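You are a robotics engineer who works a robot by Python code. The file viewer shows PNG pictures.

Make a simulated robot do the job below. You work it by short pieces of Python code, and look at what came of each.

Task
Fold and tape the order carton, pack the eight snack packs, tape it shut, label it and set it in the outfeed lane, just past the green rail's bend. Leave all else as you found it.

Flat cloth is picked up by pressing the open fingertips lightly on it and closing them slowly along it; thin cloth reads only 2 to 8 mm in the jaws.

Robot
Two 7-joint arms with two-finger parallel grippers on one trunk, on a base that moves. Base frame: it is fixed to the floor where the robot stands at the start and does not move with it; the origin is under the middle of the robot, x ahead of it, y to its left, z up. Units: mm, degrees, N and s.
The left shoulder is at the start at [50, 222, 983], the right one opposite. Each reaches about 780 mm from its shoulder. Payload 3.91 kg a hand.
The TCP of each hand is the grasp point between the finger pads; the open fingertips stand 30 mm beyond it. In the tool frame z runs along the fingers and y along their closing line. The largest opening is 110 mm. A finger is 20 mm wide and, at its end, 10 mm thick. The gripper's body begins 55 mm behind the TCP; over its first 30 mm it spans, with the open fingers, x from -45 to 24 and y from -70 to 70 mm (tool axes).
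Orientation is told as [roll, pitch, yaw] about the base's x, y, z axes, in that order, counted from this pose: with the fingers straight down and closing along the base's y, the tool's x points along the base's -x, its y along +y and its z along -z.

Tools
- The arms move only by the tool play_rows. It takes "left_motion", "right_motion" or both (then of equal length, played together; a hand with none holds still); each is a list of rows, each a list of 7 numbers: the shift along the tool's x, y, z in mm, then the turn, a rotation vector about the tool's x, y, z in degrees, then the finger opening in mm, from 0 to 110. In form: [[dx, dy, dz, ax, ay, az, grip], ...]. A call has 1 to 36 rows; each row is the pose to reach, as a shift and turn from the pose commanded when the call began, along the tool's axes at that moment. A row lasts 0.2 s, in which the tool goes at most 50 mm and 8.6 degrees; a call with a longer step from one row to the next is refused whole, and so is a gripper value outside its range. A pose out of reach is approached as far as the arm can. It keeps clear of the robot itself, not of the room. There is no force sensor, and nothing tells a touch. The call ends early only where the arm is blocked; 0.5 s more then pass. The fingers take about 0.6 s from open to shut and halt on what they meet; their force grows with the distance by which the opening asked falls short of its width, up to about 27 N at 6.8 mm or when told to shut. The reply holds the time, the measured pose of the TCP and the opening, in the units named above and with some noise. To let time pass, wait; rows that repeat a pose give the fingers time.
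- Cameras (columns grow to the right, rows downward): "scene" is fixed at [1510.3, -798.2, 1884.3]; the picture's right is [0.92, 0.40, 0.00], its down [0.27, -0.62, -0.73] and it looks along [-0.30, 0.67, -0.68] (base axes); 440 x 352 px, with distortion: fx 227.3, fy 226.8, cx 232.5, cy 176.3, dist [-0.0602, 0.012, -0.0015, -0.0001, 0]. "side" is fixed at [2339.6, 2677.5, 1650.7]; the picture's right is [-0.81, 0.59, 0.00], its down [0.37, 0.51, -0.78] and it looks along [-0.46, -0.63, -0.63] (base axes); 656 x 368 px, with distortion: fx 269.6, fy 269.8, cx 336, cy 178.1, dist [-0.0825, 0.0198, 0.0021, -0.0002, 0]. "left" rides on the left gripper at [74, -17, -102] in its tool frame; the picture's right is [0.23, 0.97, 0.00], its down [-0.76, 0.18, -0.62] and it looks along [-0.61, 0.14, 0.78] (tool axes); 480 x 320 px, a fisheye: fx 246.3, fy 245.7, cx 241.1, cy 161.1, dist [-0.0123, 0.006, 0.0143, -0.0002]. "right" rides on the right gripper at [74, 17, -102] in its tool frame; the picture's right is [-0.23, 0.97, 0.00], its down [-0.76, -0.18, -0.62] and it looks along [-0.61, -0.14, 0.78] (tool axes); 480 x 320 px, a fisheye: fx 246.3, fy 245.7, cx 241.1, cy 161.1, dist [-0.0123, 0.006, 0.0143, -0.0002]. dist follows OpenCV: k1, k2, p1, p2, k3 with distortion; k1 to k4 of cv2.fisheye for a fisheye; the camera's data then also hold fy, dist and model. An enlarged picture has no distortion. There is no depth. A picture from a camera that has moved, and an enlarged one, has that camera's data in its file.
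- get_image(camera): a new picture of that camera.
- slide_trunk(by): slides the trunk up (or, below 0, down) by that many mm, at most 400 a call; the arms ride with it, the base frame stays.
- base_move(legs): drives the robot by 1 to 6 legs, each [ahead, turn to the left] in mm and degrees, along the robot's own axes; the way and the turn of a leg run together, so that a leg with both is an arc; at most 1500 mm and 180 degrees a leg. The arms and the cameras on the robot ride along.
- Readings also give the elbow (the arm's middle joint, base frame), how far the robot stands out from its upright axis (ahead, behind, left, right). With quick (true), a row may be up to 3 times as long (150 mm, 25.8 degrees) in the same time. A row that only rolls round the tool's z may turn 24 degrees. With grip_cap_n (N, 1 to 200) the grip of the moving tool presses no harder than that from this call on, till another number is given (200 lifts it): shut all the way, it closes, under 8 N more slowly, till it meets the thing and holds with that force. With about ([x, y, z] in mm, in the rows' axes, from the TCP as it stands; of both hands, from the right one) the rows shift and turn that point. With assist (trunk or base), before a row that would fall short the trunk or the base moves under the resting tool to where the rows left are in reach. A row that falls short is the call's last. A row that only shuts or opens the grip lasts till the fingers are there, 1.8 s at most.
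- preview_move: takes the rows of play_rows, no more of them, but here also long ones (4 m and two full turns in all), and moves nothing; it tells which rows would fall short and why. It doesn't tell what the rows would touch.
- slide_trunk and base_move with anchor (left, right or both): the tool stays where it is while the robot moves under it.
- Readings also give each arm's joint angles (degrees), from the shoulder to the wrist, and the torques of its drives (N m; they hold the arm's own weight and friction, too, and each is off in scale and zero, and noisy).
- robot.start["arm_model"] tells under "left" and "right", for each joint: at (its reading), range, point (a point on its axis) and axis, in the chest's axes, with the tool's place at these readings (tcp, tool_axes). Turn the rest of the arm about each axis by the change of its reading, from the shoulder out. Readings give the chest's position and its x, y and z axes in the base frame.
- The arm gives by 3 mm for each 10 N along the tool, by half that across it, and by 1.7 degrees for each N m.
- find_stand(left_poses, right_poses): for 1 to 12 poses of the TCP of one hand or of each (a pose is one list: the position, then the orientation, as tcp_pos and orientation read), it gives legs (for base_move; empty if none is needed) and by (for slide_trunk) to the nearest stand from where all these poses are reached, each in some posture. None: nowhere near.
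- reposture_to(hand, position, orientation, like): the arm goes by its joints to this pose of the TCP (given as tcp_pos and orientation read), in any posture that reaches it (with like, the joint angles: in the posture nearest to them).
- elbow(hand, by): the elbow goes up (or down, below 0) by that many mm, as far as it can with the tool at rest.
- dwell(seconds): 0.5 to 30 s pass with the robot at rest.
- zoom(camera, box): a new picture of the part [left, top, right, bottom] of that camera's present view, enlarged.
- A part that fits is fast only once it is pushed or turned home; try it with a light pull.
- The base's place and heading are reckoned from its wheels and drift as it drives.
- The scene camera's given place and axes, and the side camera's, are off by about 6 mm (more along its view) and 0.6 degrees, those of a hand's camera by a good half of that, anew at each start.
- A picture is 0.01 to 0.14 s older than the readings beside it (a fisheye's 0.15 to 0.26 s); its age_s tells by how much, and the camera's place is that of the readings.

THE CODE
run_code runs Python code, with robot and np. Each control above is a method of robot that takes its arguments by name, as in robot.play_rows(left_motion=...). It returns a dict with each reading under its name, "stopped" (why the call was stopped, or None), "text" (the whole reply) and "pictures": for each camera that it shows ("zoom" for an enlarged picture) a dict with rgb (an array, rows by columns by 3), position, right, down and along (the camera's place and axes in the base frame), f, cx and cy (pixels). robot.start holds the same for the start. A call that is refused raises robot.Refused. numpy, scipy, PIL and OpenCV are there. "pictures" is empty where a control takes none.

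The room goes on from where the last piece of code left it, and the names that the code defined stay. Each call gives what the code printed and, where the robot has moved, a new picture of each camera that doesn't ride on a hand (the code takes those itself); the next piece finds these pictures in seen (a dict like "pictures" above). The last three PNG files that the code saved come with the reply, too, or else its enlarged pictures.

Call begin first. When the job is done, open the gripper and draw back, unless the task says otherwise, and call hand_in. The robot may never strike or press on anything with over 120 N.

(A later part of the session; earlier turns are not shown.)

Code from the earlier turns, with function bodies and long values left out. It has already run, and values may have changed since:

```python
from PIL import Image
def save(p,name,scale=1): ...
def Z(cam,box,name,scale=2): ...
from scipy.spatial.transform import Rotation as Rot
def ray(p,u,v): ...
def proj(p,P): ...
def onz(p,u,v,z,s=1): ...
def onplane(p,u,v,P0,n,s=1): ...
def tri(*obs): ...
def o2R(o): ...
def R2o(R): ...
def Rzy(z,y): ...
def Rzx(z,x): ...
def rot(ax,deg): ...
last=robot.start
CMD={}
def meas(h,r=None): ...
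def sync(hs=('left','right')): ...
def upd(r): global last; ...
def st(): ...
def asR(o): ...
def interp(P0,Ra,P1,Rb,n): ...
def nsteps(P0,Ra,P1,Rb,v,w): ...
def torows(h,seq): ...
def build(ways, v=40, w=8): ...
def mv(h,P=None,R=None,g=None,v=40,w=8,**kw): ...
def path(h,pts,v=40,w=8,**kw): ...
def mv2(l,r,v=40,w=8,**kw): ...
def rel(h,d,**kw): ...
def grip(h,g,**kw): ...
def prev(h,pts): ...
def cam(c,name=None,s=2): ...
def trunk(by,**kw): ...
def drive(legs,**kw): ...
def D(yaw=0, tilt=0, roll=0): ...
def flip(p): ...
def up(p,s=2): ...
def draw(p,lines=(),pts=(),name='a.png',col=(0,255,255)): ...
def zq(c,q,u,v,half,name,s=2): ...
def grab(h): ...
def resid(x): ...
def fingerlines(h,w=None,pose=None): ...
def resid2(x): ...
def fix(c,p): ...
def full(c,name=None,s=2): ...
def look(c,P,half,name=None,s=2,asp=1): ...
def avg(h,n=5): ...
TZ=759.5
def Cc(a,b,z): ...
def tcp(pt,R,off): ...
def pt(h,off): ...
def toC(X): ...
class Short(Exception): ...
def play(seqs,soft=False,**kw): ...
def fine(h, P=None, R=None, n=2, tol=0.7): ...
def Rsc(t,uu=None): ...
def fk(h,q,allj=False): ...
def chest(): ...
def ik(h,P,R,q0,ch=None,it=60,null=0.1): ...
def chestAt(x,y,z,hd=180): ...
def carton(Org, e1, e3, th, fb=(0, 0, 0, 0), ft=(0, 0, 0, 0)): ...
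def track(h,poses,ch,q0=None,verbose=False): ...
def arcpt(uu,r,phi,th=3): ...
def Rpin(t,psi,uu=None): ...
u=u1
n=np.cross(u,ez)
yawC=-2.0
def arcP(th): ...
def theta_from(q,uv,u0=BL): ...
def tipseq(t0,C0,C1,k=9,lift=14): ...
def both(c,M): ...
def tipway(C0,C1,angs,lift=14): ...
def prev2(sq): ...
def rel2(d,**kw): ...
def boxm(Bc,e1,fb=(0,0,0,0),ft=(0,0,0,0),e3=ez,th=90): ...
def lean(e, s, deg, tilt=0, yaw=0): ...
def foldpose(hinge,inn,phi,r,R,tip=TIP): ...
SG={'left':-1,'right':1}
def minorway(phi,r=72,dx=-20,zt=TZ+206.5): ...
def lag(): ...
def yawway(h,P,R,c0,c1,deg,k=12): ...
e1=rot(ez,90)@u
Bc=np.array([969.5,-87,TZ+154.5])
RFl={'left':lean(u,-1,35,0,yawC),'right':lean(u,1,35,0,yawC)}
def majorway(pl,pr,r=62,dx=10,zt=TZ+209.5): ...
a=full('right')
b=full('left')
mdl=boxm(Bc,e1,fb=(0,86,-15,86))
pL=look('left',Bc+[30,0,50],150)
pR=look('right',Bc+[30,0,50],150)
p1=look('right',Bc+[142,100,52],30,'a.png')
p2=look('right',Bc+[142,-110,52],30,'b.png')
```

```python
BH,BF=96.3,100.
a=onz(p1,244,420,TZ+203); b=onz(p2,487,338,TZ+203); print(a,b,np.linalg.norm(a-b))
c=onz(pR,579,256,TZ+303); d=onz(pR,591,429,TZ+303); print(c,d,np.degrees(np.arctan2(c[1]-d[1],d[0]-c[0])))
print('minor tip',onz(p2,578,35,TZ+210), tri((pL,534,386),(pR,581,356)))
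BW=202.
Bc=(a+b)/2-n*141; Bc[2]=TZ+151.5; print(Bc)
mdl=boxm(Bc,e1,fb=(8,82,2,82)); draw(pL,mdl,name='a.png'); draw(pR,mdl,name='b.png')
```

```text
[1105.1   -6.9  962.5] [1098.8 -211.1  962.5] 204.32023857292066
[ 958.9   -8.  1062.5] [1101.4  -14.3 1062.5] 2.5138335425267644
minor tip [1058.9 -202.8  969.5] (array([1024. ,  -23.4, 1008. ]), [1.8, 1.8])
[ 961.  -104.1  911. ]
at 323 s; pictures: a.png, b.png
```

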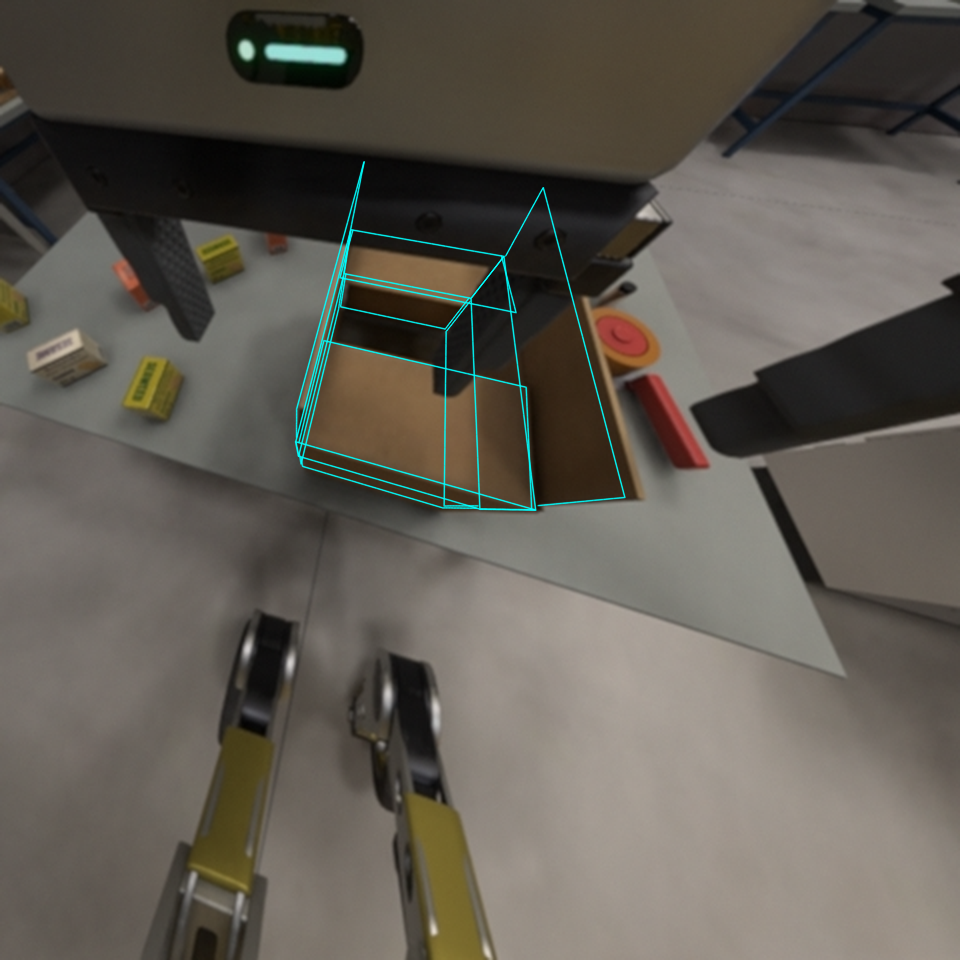

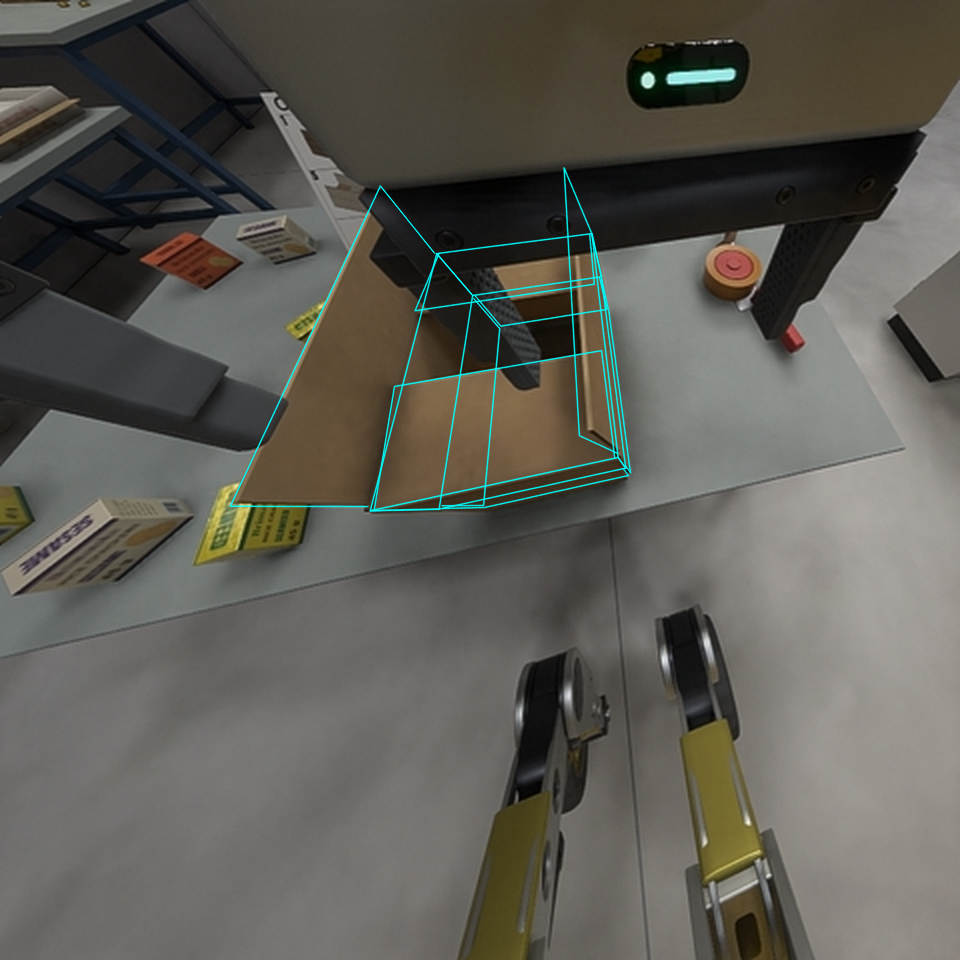

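```python
BW=204.; Bc=np.array([962,-102.5,TZ+151.5])
mv('left',[1080,-380,1130],D(0,0),110)
def pressminor(h,s,R,top=137,r=78):
    hg=Bc+s*142*n; hg[2]=TZ+199.7
    P0=foldpose(hg,-s*n,75,r,R)
    mv(h,P0+[0,0,110],R,0); mv(h,P0,v=20)
    path(h,[(foldpose(hg,-s*n,p,r,R),) for p in range(82,top-5,6)]+[(foldpose(hg,-s*n,top,r,R),)],v=8); print(lag()[h]); q=full(h)
    path(h,[(foldpose(hg,-s*n,p,r,R),) for p in range(top-8,80,-8)]+[(P0,)],v=12); mv(h,P0+[0,0,110]); return q
q1=pressminor('right',1,D(yawC,0)); save(q1,'a.png')
q2=pressminor('right',-1,D(yawC,20)); save(q2,'b.png')
look('side',[970,-88,950],20,'c.png',1.5,asp=1.7)
```

```text
note: right off by [-2.4 -0.7  4.9]
[-2.4 -0.7  4.9]
note: right off by [ 1.3 -3.5  7.5]
[ 1.3 -3.5  7.5]
note: right off by [ 1.6 -2.4 -3. ]
at 343 s; pictures: scene, side, a.png, b.png, c.png
```

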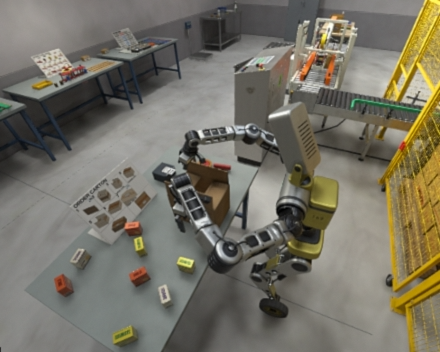

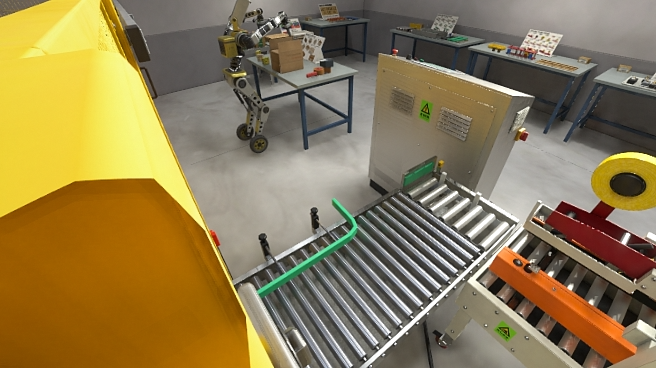

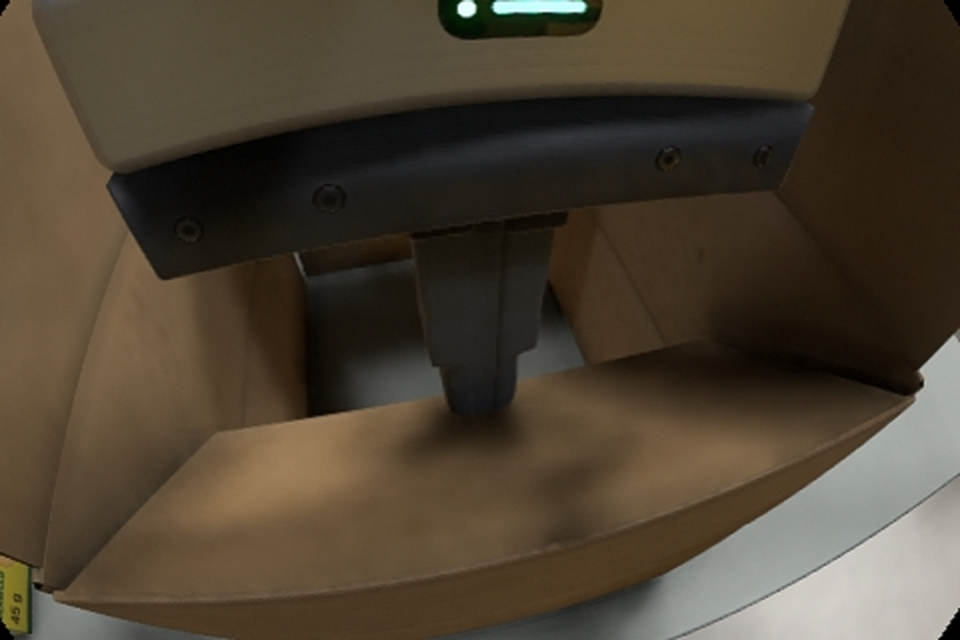

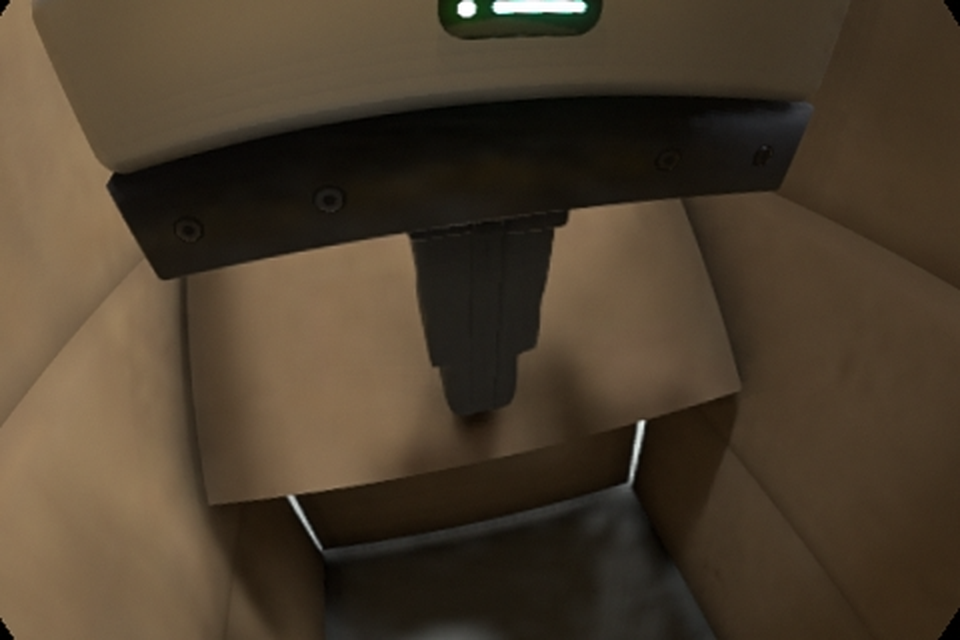

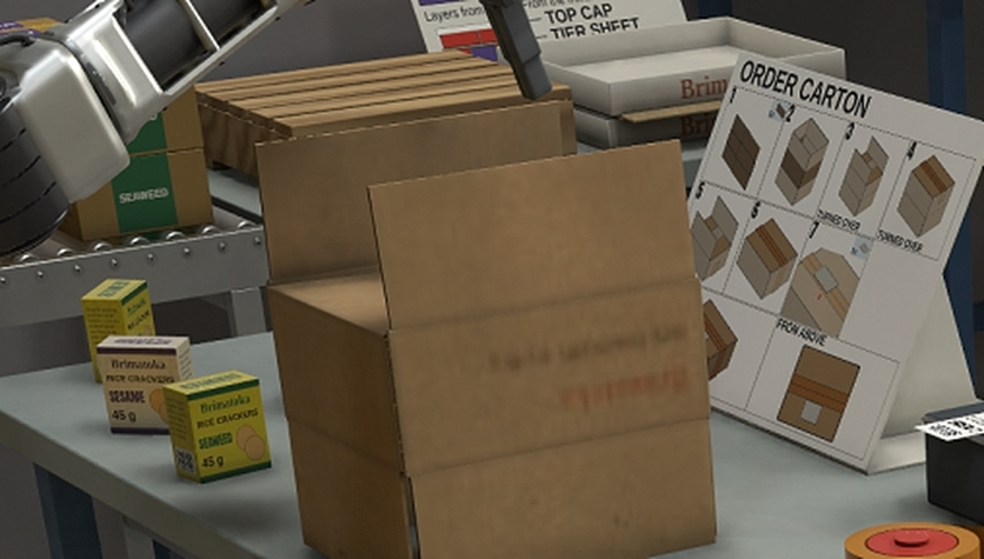

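```python
mv('right',[1030,-45,1150],D(0,0),110); upd(robot.dwell(seconds=.7)); print(lag())
pR=look('right',Bc+[0,0,50],105,'a.png')
mv('right',[1080,130,1150],D(0,0),110); mv('left',[1030,-155,1150],D(0,0),110); upd(robot.dwell(seconds=.7));print(lag())
pL=look('left',Bc+[0,0,50],105,'b.png')
mdl=boxm(Bc,e1,fb=(5,90,3,90)); draw(pL,mdl,name='b.png'); draw(pR,mdl,name='a.png')
```

```text
{'left': array([ 0.4, -0.7, -0.4]), 'right': array([ 2.2,  0.1, -2.4])}
{'left': array([ 2.7,  1.9, -1.7]), 'right': array([-2.1, -0.7, -2.1])}
at 349 s; pictures: scene, side, b.png, a.png
```

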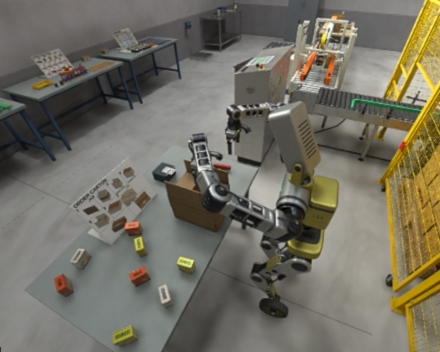

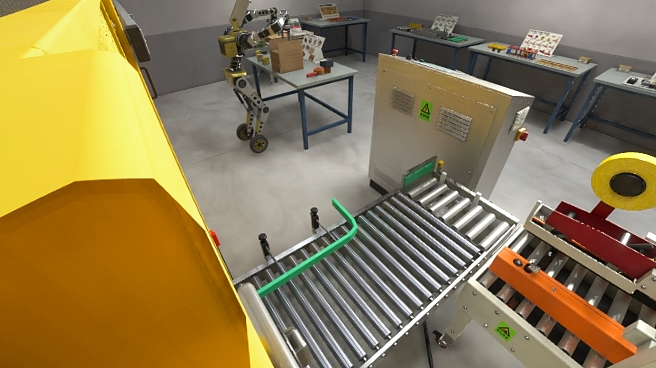

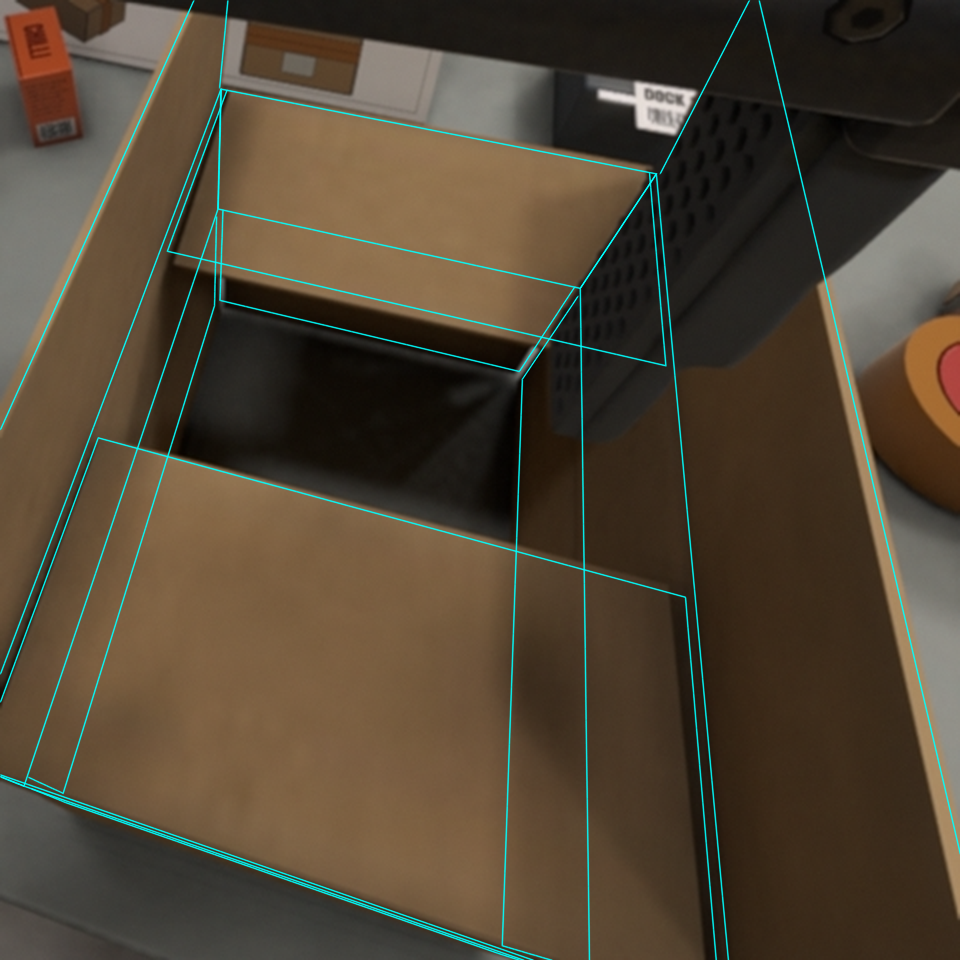

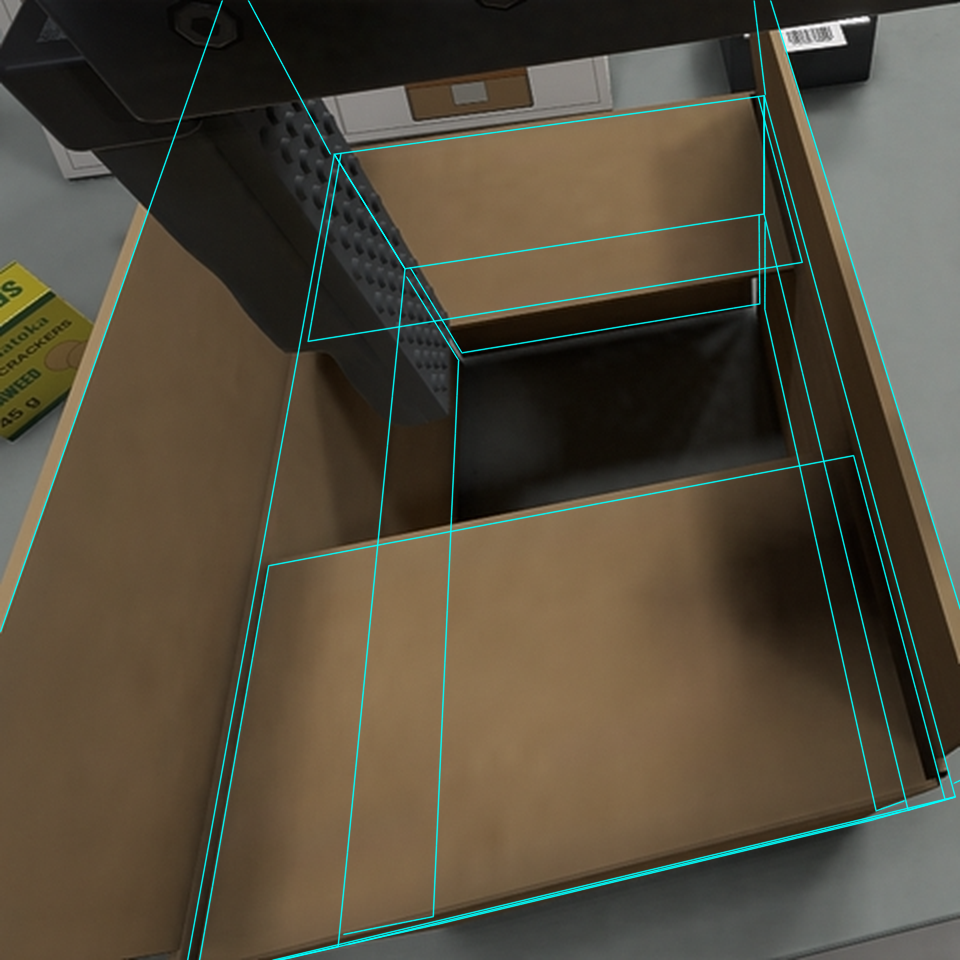

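```python
Bc=np.array([960.5,-103.5,TZ+151.5])
def majorway(pl,pr,r=62,dx=10,zt=TZ+203):
    w={}
    for h,s in SG.items():
        hg=Bc+s*102*u+dx*n; hg[2]=zt; w[h]=(foldpose(hg,-s*u,pl if h=='left' else pr,r,RFl[h]),RFl[h],0)
    return w
w0=majorway(3,3)
mv2(*[(w0[h][0]+SG[h]*u*65+[0,0,85],RFl[h],0) for h in('left','right')])
mv2(*[(w0[h][0]+SG[h]*u*16,) for h in('left','right')],v=20); sync(); print(lag())
for p in (5,15,25,35,45,55,65,75):
    play(build([majorway(p,p)],v=6)); l=lag(); print(p,l)
    if max(np.linalg.norm(l['left']),np.linalg.norm(l['right']))>7: break
look('side',[970,-88,950],28,'b.png',1.5,asp=1.7); full('right','a.png')
```

```text
note: right off by [-1.5 -3.4 -1.8]
{'left': array([0., 0., 0.]), 'right': array([0., 0., 0.])}
5 {'left': array([-1.7,  0.7,  0.3]), 'right': array([1. , 1.4, 0.1])}
note: right off by [ 1.5  3.9 -0.7]
15 {'left': array([-3.1, -0.7, -1.1]), 'right': array([ 1.5,  3.9, -0.7])}
note: right off by [ 1.8  4.3 -0.4]
25 {'left': array([-1. , -1.2, -0.9]), 'right': array([ 1.8,  4.3, -0.4])}
note: right off by [0.6 7.1 0.7]
35 {'left': array([-2.4, -1.9, -1.2]), 'right': array([0.6, 7.1, 0.7])}
at 357 s; pictures: scene, side, b.png, a.png
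```

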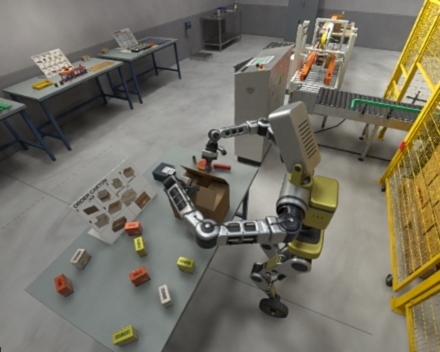

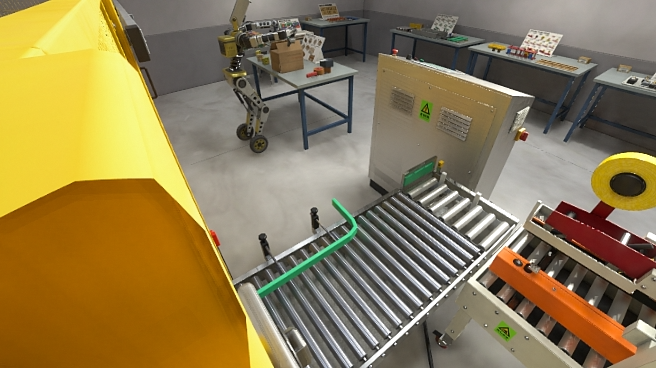

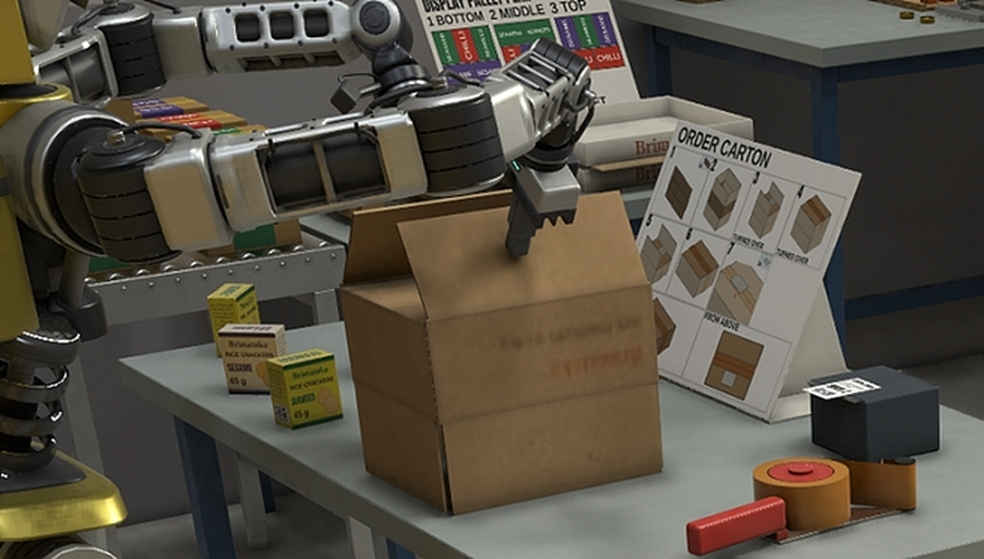

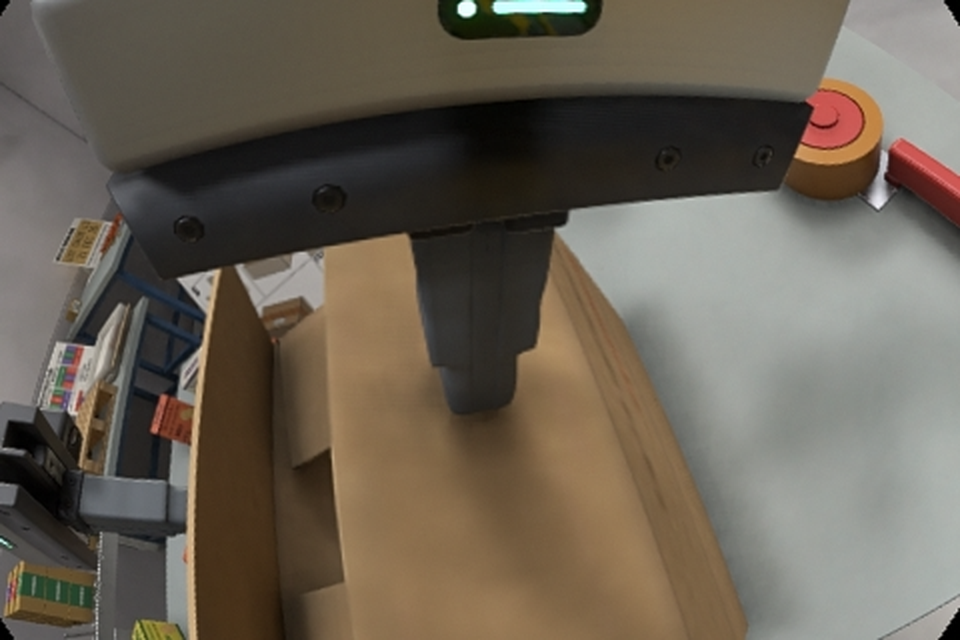

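```python
def alag(): return {h:np.round(np.degrees(Rot.from_matrix(meas(h)[1]@CMD[h][1].T).as_rotvec()),1) for h in CMD}
def tq(): return {h:np.array(last[h+'_joint torques']) for h in CMD}
print(lag(),alag(),tq())
for p in (40,45,50,55,60):
    play(build([majorway(p,p)],v=6)); l=lag(); print(p,l,alag(),tq())
    if max(np.linalg.norm(l['left']),np.linalg.norm(l['right']))>9.5: break
look('side',[970,-88,950],28,'b.png',1.5,asp=1.7); full('right','a.png')
```

```text
{'left': array([-2.4, -1.9, -1.2]), 'right': array([0.6, 7.1, 0.7])} {'left': array([-0.7, -0.1,  0.2]), 'right': array([ 0.4, -0. , -0.1])} {'left': array([14.9, -5.4,  8. ,  0.6,  1.5,  1.3,  0.2]), 'right': array([13.4, -3.2,  7.5,  0.6,  1.2,  1.1, -0.1])}
note: left off by [-3.5 -2.1 -1.7]
note: right off by [0.9 7.2 0.2]
40 {'left': array([-3.5, -2.1, -1.7]), 'right': array([0.9, 7.2, 0.2])} {'left': array([-0.8, -0.1,  0.2]), 'right': array([ 0.4, -0. , -0.1])} {'left': array([14.4, -5.8,  8.3,  0.8,  1.5,  1.3,  0.1]), 'right': array([13.6, -3.4,  7.6,  0.9,  1.3,  1.2, -0.1])}
note: right off by [0.5 6.7 0.9]
45 {'left': array([-2.6, -2. ,  0.4]), 'right': array([0.5, 6.7, 0.9])} {'left': array([-0.8, -0.1,  0.2]), 'right': array([ 0.4, -0. , -0.1])} {'left': array([14.6, -5.3,  7.9,  0.9,  1.5,  1.2,  0.2]), 'right': array([13.3, -3.8,  7.6,  0.8,  1.2,  1.2, -0.1])}
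note: right off by [0.2 7.  1.6]
50 {'left': array([-2.5, -2.2, -0. ]), 'right': array([0.2, 7. , 1.6])} {'left': array([-0.7,  0. ,  0.2]), 'right': array([ 0.4, -0. , -0.1])} {'left': array([14.2, -5.1,  7.8,  0.9,  1.3,  1.3,  0.2]), 'right': array([13.4, -3.9,  7.7,  0.9,  1.2,  1.3, -0. ])}
note: left off by [-3.7 -1.9  2.3]
note: right off by [-0.1  6.5  1. ]
55 {'left': array([-3.7, -1.9,  2.3]), 'right': array([-0.1,  6.5,  1. ])} {'left': array([-0.4, -0.2,  0.2]), 'right': array([ 0.4,  0.3, -0.1])} {'left': array([13.7, -5.7,  7. ,  1. ,  1.3,  1.1,  0.2]), 'right': array([13. , -3.9,  7.2,  0.7,  1.2,  1.1, -0.1])}
note: left off by [-3.1 -1.9  2.4]
note: right off by [0.3 6.1 2.4]
60 {'left': array([-3.1, -1.9,  2.4]), 'right': array([0.3, 6.1, 2.4])} {'left': array([-0.5,  0. ,  0.4]), 'right': array([ 0.4,  0.4, -0.2])} {'left': array([12.8, -5.5,  6.8,  1. ,  1.2,  1.1,  0.1]), 'right': array([12.2, -4.4,  6.6,  1.6,  1.2,  1. ,  0. ])}
at 361 s; pictures: scene, side, b.png, a.png
```

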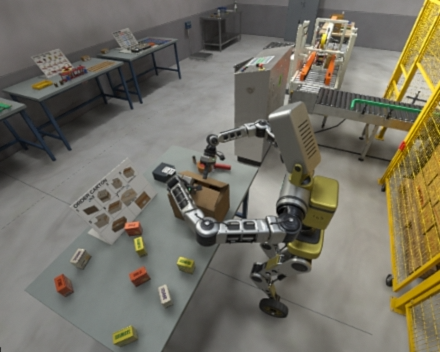

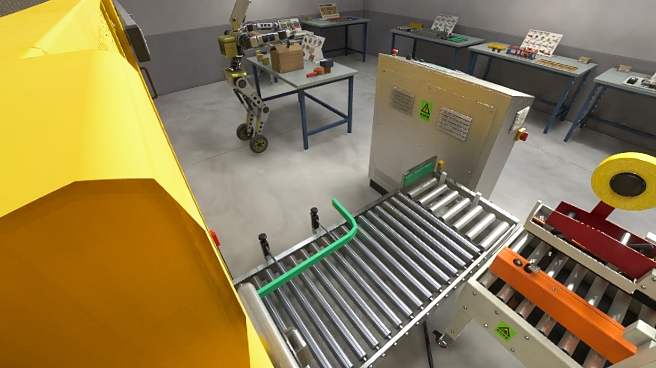

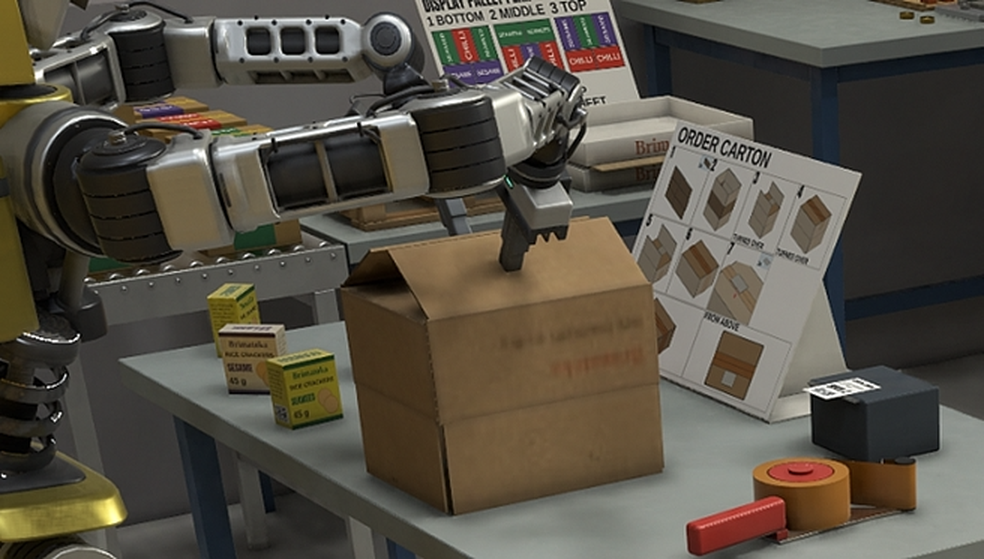

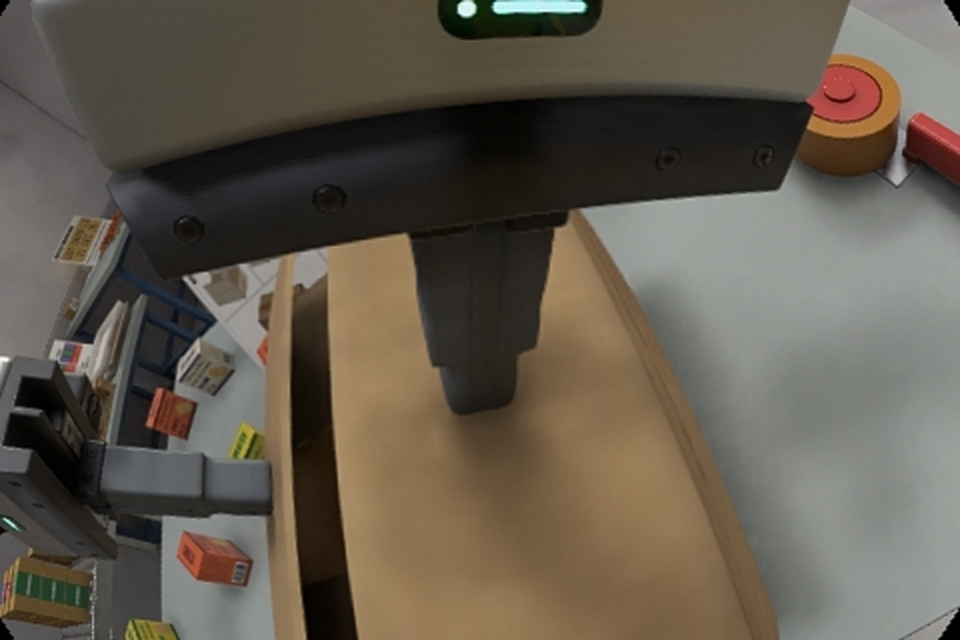

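```python
for p in (70,80,86,91,95,99,103):
    play(build([majorway(p,p)],v=6)); l=lag(); print(p,l,[round(pt(h,[0,0,30])[2]-TZ,1) for h in CMD])
    if max(l['left'][2],l['right'][2])>8: break
look('side',[970,-88,950],28,'b.png',1.5,asp=1.7); full('right','a.png')
```

```text
note: left off by [-3.5 -1.5  2.8]
note: right off by [-0.6  7.3  3.8]
70 {'left': array([-3.5, -1.5,  2.8]), 'right': array([-0.6,  7.3,  3.8])} [np.float64(231.1), np.float64(232.1)]
note: left off by [-3.7 -2.2  2.6]
note: right off by [-0.5  7.2  4. ]
80 {'left': array([-3.7, -2.2,  2.6]), 'right': array([-0.5,  7.2,  4. ])} [np.float64(222.5), np.float64(223.9)]
note: left off by [-2.1 -2.   3. ]
note: right off by [-0.9  8.   4.7]
86 {'left': array([-2.1, -2. ,  3. ]), 'right': array([-0.9,  8. ,  4.7])} [np.float64(217.6), np.float64(219.4)]
note: left off by [-3.7 -1.   3.1]
note: right off by [-0.5  6.1  5.4]
91 {'left': array([-3.7, -1. ,  3.1]), 'right': array([-0.5,  6.1,  5.4])} [np.float64(213.3), np.float64(215.6)]
note: left off by [-3.7 -1.2  6.4]
note: right off by [0.  6.4 7.4]
95 {'left': array([-3.7, -1.2,  6.4]), 'right': array([0. , 6.4, 7.4])} [np.float64(212.8), np.float64(213.8)]
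note: left off by [-2.7 -2.2 10. ]
note: right off by [ 0.5  5.3 10.9]
99 {'left': array([-2.7, -2.2, 10. ]), 'right': array([ 0.5,  5.3, 10.9])} [np.float64(212.7), np.float64(213.6)]
at 364 s; pictures: scene, side, b.png, a.png
```

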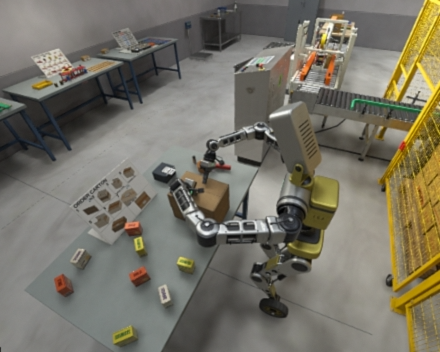

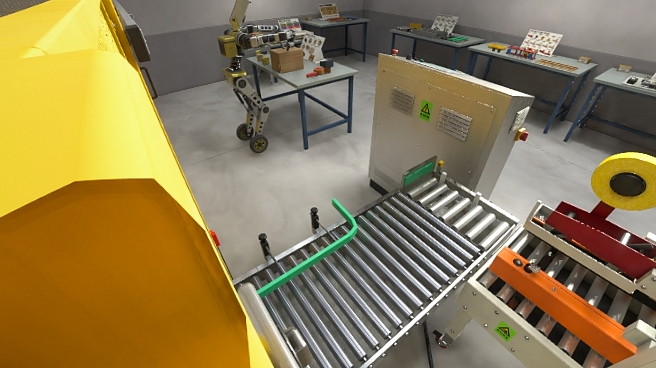

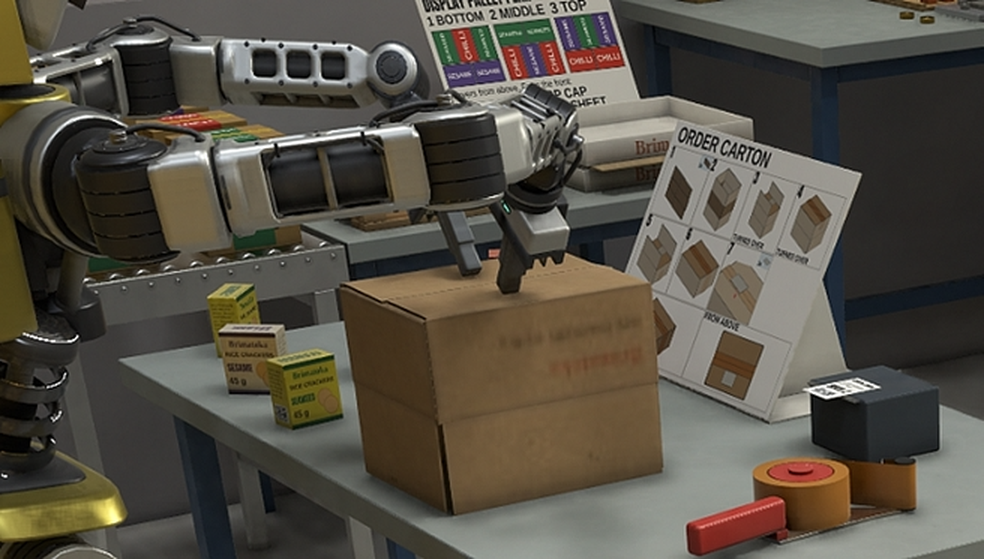

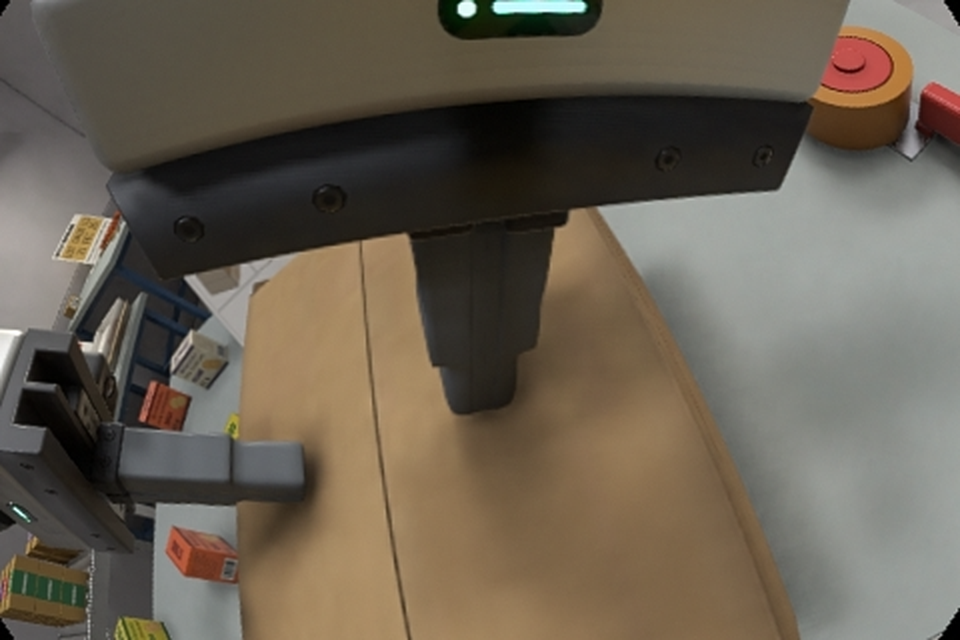

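```python
play(build([majorway(94,94)],v=6)); upd(robot.dwell(seconds=8))
q=full('right'); print(onz(q,360,241,TZ+206.5),onz(q,410,638,TZ+206.5)); save(q,'c.png')
play(build([majorway(p,p) for p in (85,75,65,55,45)],v=10)); mv2(*[(CMD[h][0]+SG[h]*u*20+[0,0,60],) for h in('left','right')],v=20); upd(robot.dwell(seconds=1)); print(lag())
look('side',[970,-88,950],28,'b.png',1.5,asp=1.7)
mv2(([1080,-220,1150],D(0,0),110),([1080,10,1150],D(0,0),110)); upd(robot.dwell(seconds=.7)); print(lag())
pL=full('left'); pR=full('right'); mdl=boxm(Bc,e1,fb=(58,90,58,90)); draw(pR,mdl,name='a.png')
```

```text
note: left off by [-2.2 -1.2  5.5]
note: right off by [1.2 5.2 4.8]
[ 861.8 -100.1  966. ] [1038.8 -110.3  966. ]
{'left': array([-0.2,  1.1,  0.3]), 'right': array([1.6, 2.7, 0. ])}
{'left': array([-1.5, -0.6, -0.6]), 'right': array([ 0.3,  3.5, -1.2])}
at 379 s; pictures: scene, side, c.png, b.png, a.png
```

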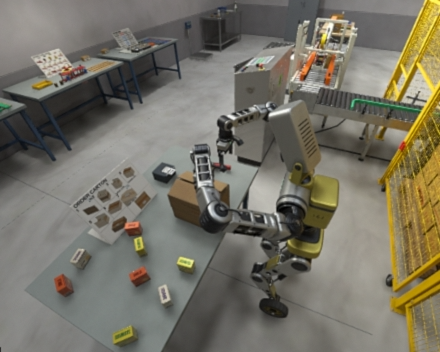

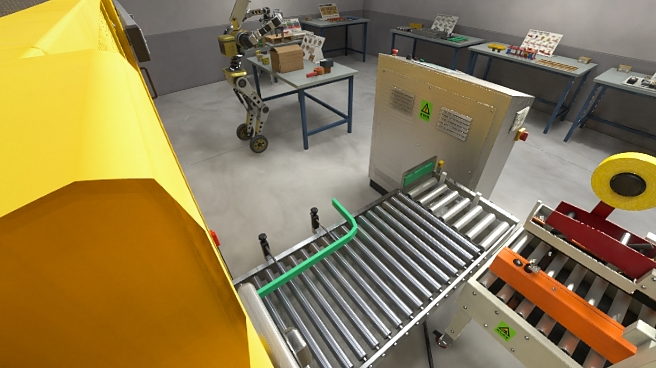

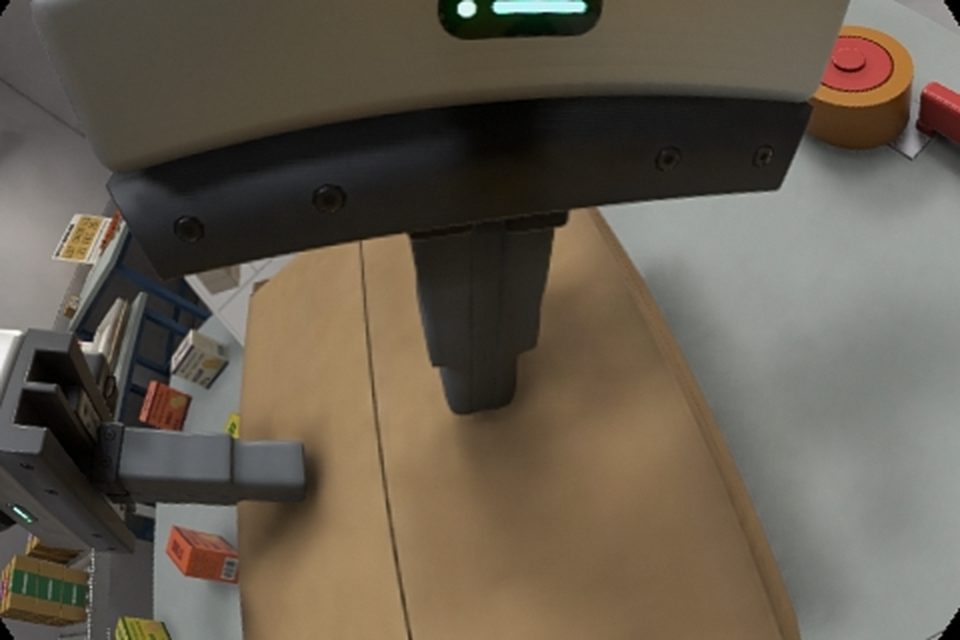

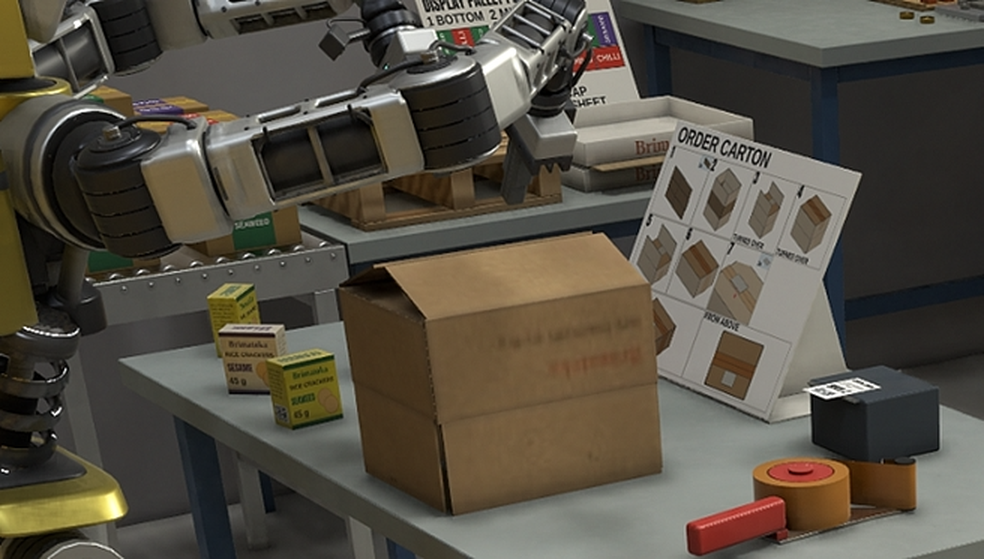

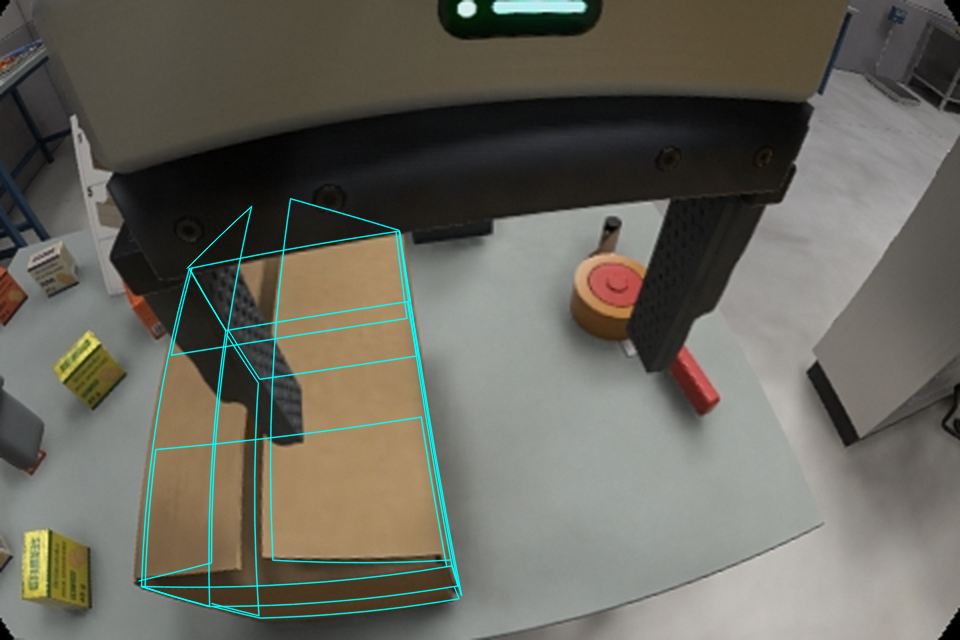

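```python
def shiftcmd(h,d): CMD[h]=(CMD[h][0]+np.array(d,float),CMD[h][1])
shiftcmd('right',[0.9,3.1,-0.6])
mv('right',[1050,230,1100],D(0,0),110)
mv('right',[930,265,940],D(0,-5),110); upd(robot.dwell(seconds=.7)); print(lag())
g1=look('right',[850,260,800],105,'a.png',2.5)
mv('right',[900,330,920],D(70,20),110); upd(robot.dwell(seconds=.7)); print(lag())
g2=look('right',[840,260,790],115,'b.png',2.5); st()
```

```text
{'left': array([-1.1,  0. , -0.6]), 'right': array([-0.3,  0.1, -0.2])}
MSG: right hand out of reach, approached as far as the arm can: row 10 (row 10: the arm is stretched; short by 6.0 mm and 6.0 degrees)
STOPPED: None
left [1079.  -220.  1149.4] [   0.     0.1 -180.1] w 110.2 q [122.9  31.8 -99.9  92.1 118.2 -97.   58.9] elb [1239.9 -454.8 1293.8]
right [903.  323.6 921. ] [   1.1  -18.4 -115.5] w 110.1 q [ 84.6  30.4 -95.9  10.  116.3 -83.7 -86.5] elb [1187.1  263.9 1128.8]
t 385.4 base [1510.0, -87.7, -179.2] chest [1509.2, -87.8, 1155.7] trunk [-398.0, 85.0] out [668.0, 293.0, 428.0, 532.0]
Traceback (most recent call last):
  File "code76", line 7, in <module>
    mv('right',[900,330,920],D(70,20),110); upd(robot.dwell(seconds=.7)); print(lag())
    ~~^^^^^^^^^^^^^^^^^^^^^^^^^^^^^^^^^^^^
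  File "code6", line 65, in mv
    def mv(h,P=None,R=None,g=None,v=40,w=8,**kw): return play(build([{h:(P,R,g)}],v,w),**kw)
                                                         ~~~~^^^^^^^^^^^^^^^^^^^^^^^^^^^^^^^
  File "code25", line 6, in play
    if not ok and not soft: st(); raise Short()
                                  ^^^^^^^^^^^^^
Short
at 385 s; pictures: scene, side, a.png
```

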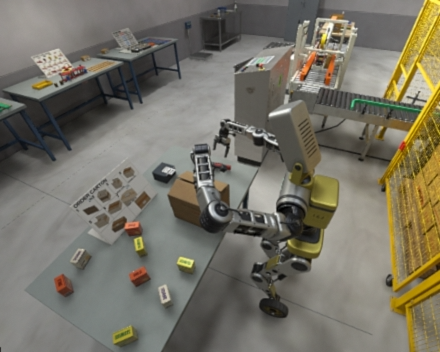

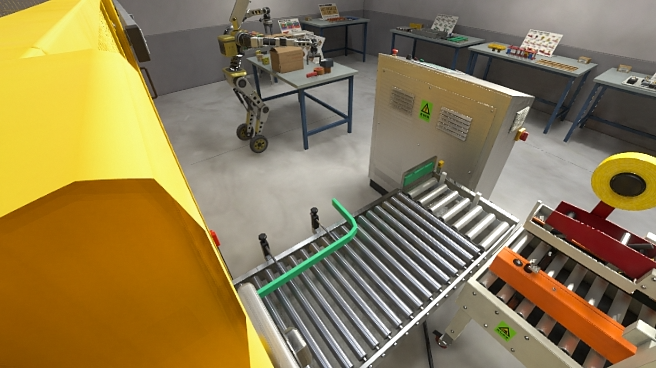

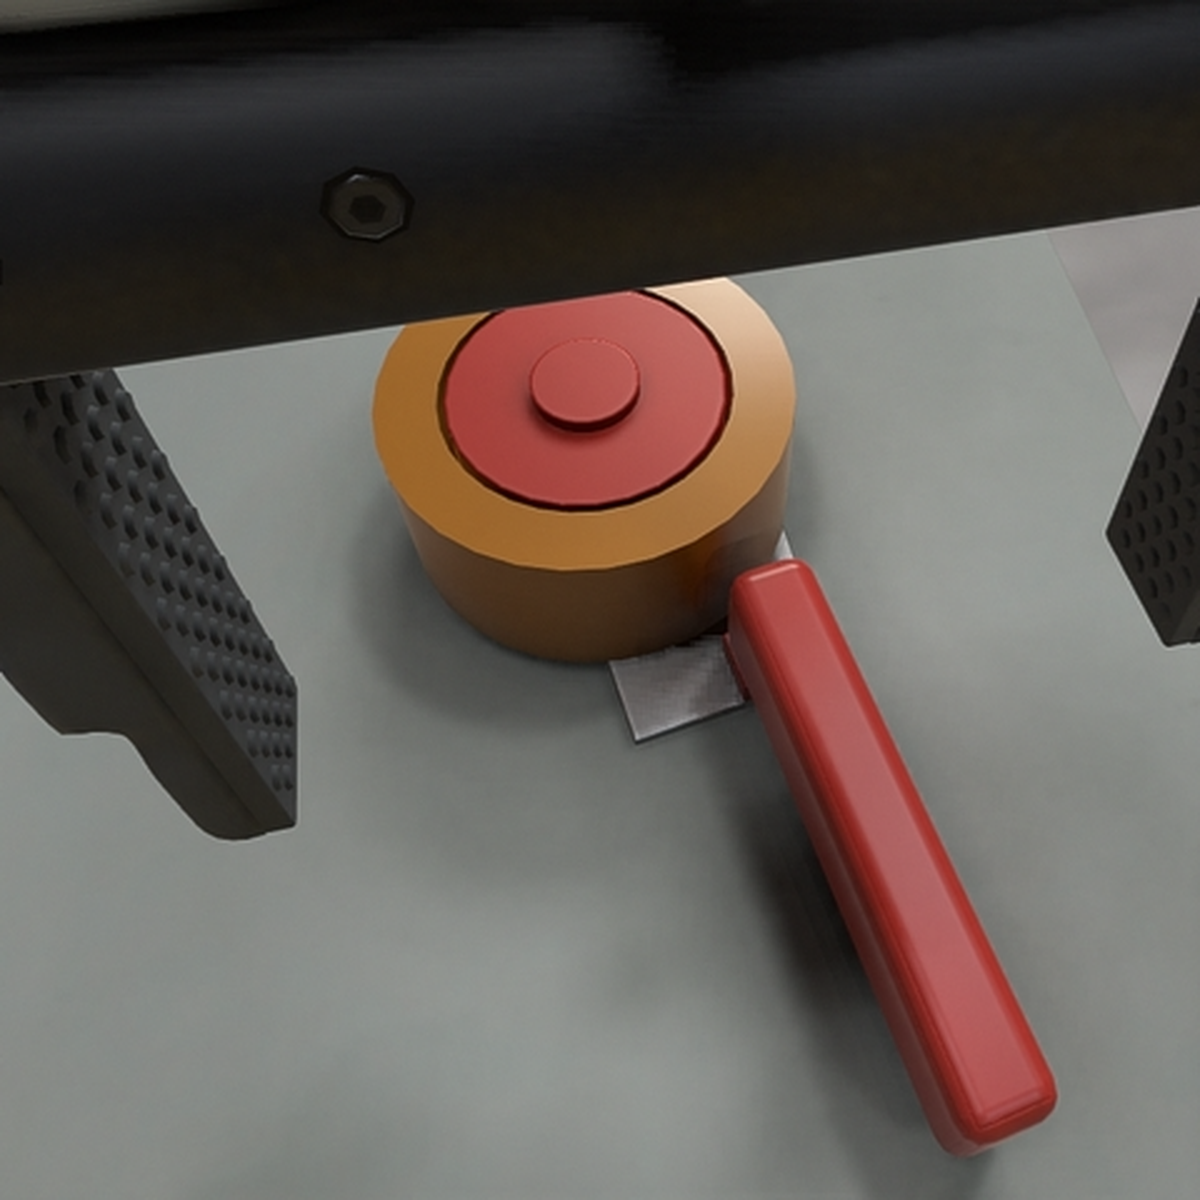

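```python
g2=look('right',[830,260,790],115,'a.png',2.5)
mv('right',[930,200,930],D(-20,25),110); upd(robot.dwell(seconds=.7)); print(lag())
g3=look('right',[800,250,790],75,'b.png',2.5); st()
```

```text
{'left': array([-1.1, -0.1, -0.6]), 'right': array([-0.1,  0.6,  1.5])}
left [1078.9 -220.1 1149.4] [   0.     0.1 -180.1] w 110.2 q [122.8  31.8 -99.9  92.2 118.1 -96.9  58.9] elb [1239.9 -454.8 1293.8]
right [929.9 200.6 931.5] [ -0.1 -25.1 160.1] w 110.1 q [ 101.1   44.9 -117.    86.1   75.1  -60.4   68.6] elb [1233.1  328.  1190.8]
t 388.8 base [1509.9, -87.8, -179.2] chest [1509.2, -87.8, 1156.2] trunk [-398.0, 85.0] out [618.0, 293.0, 428.0, 492.0]
at 389 s; pictures: scene, side, a.png, b.png
```

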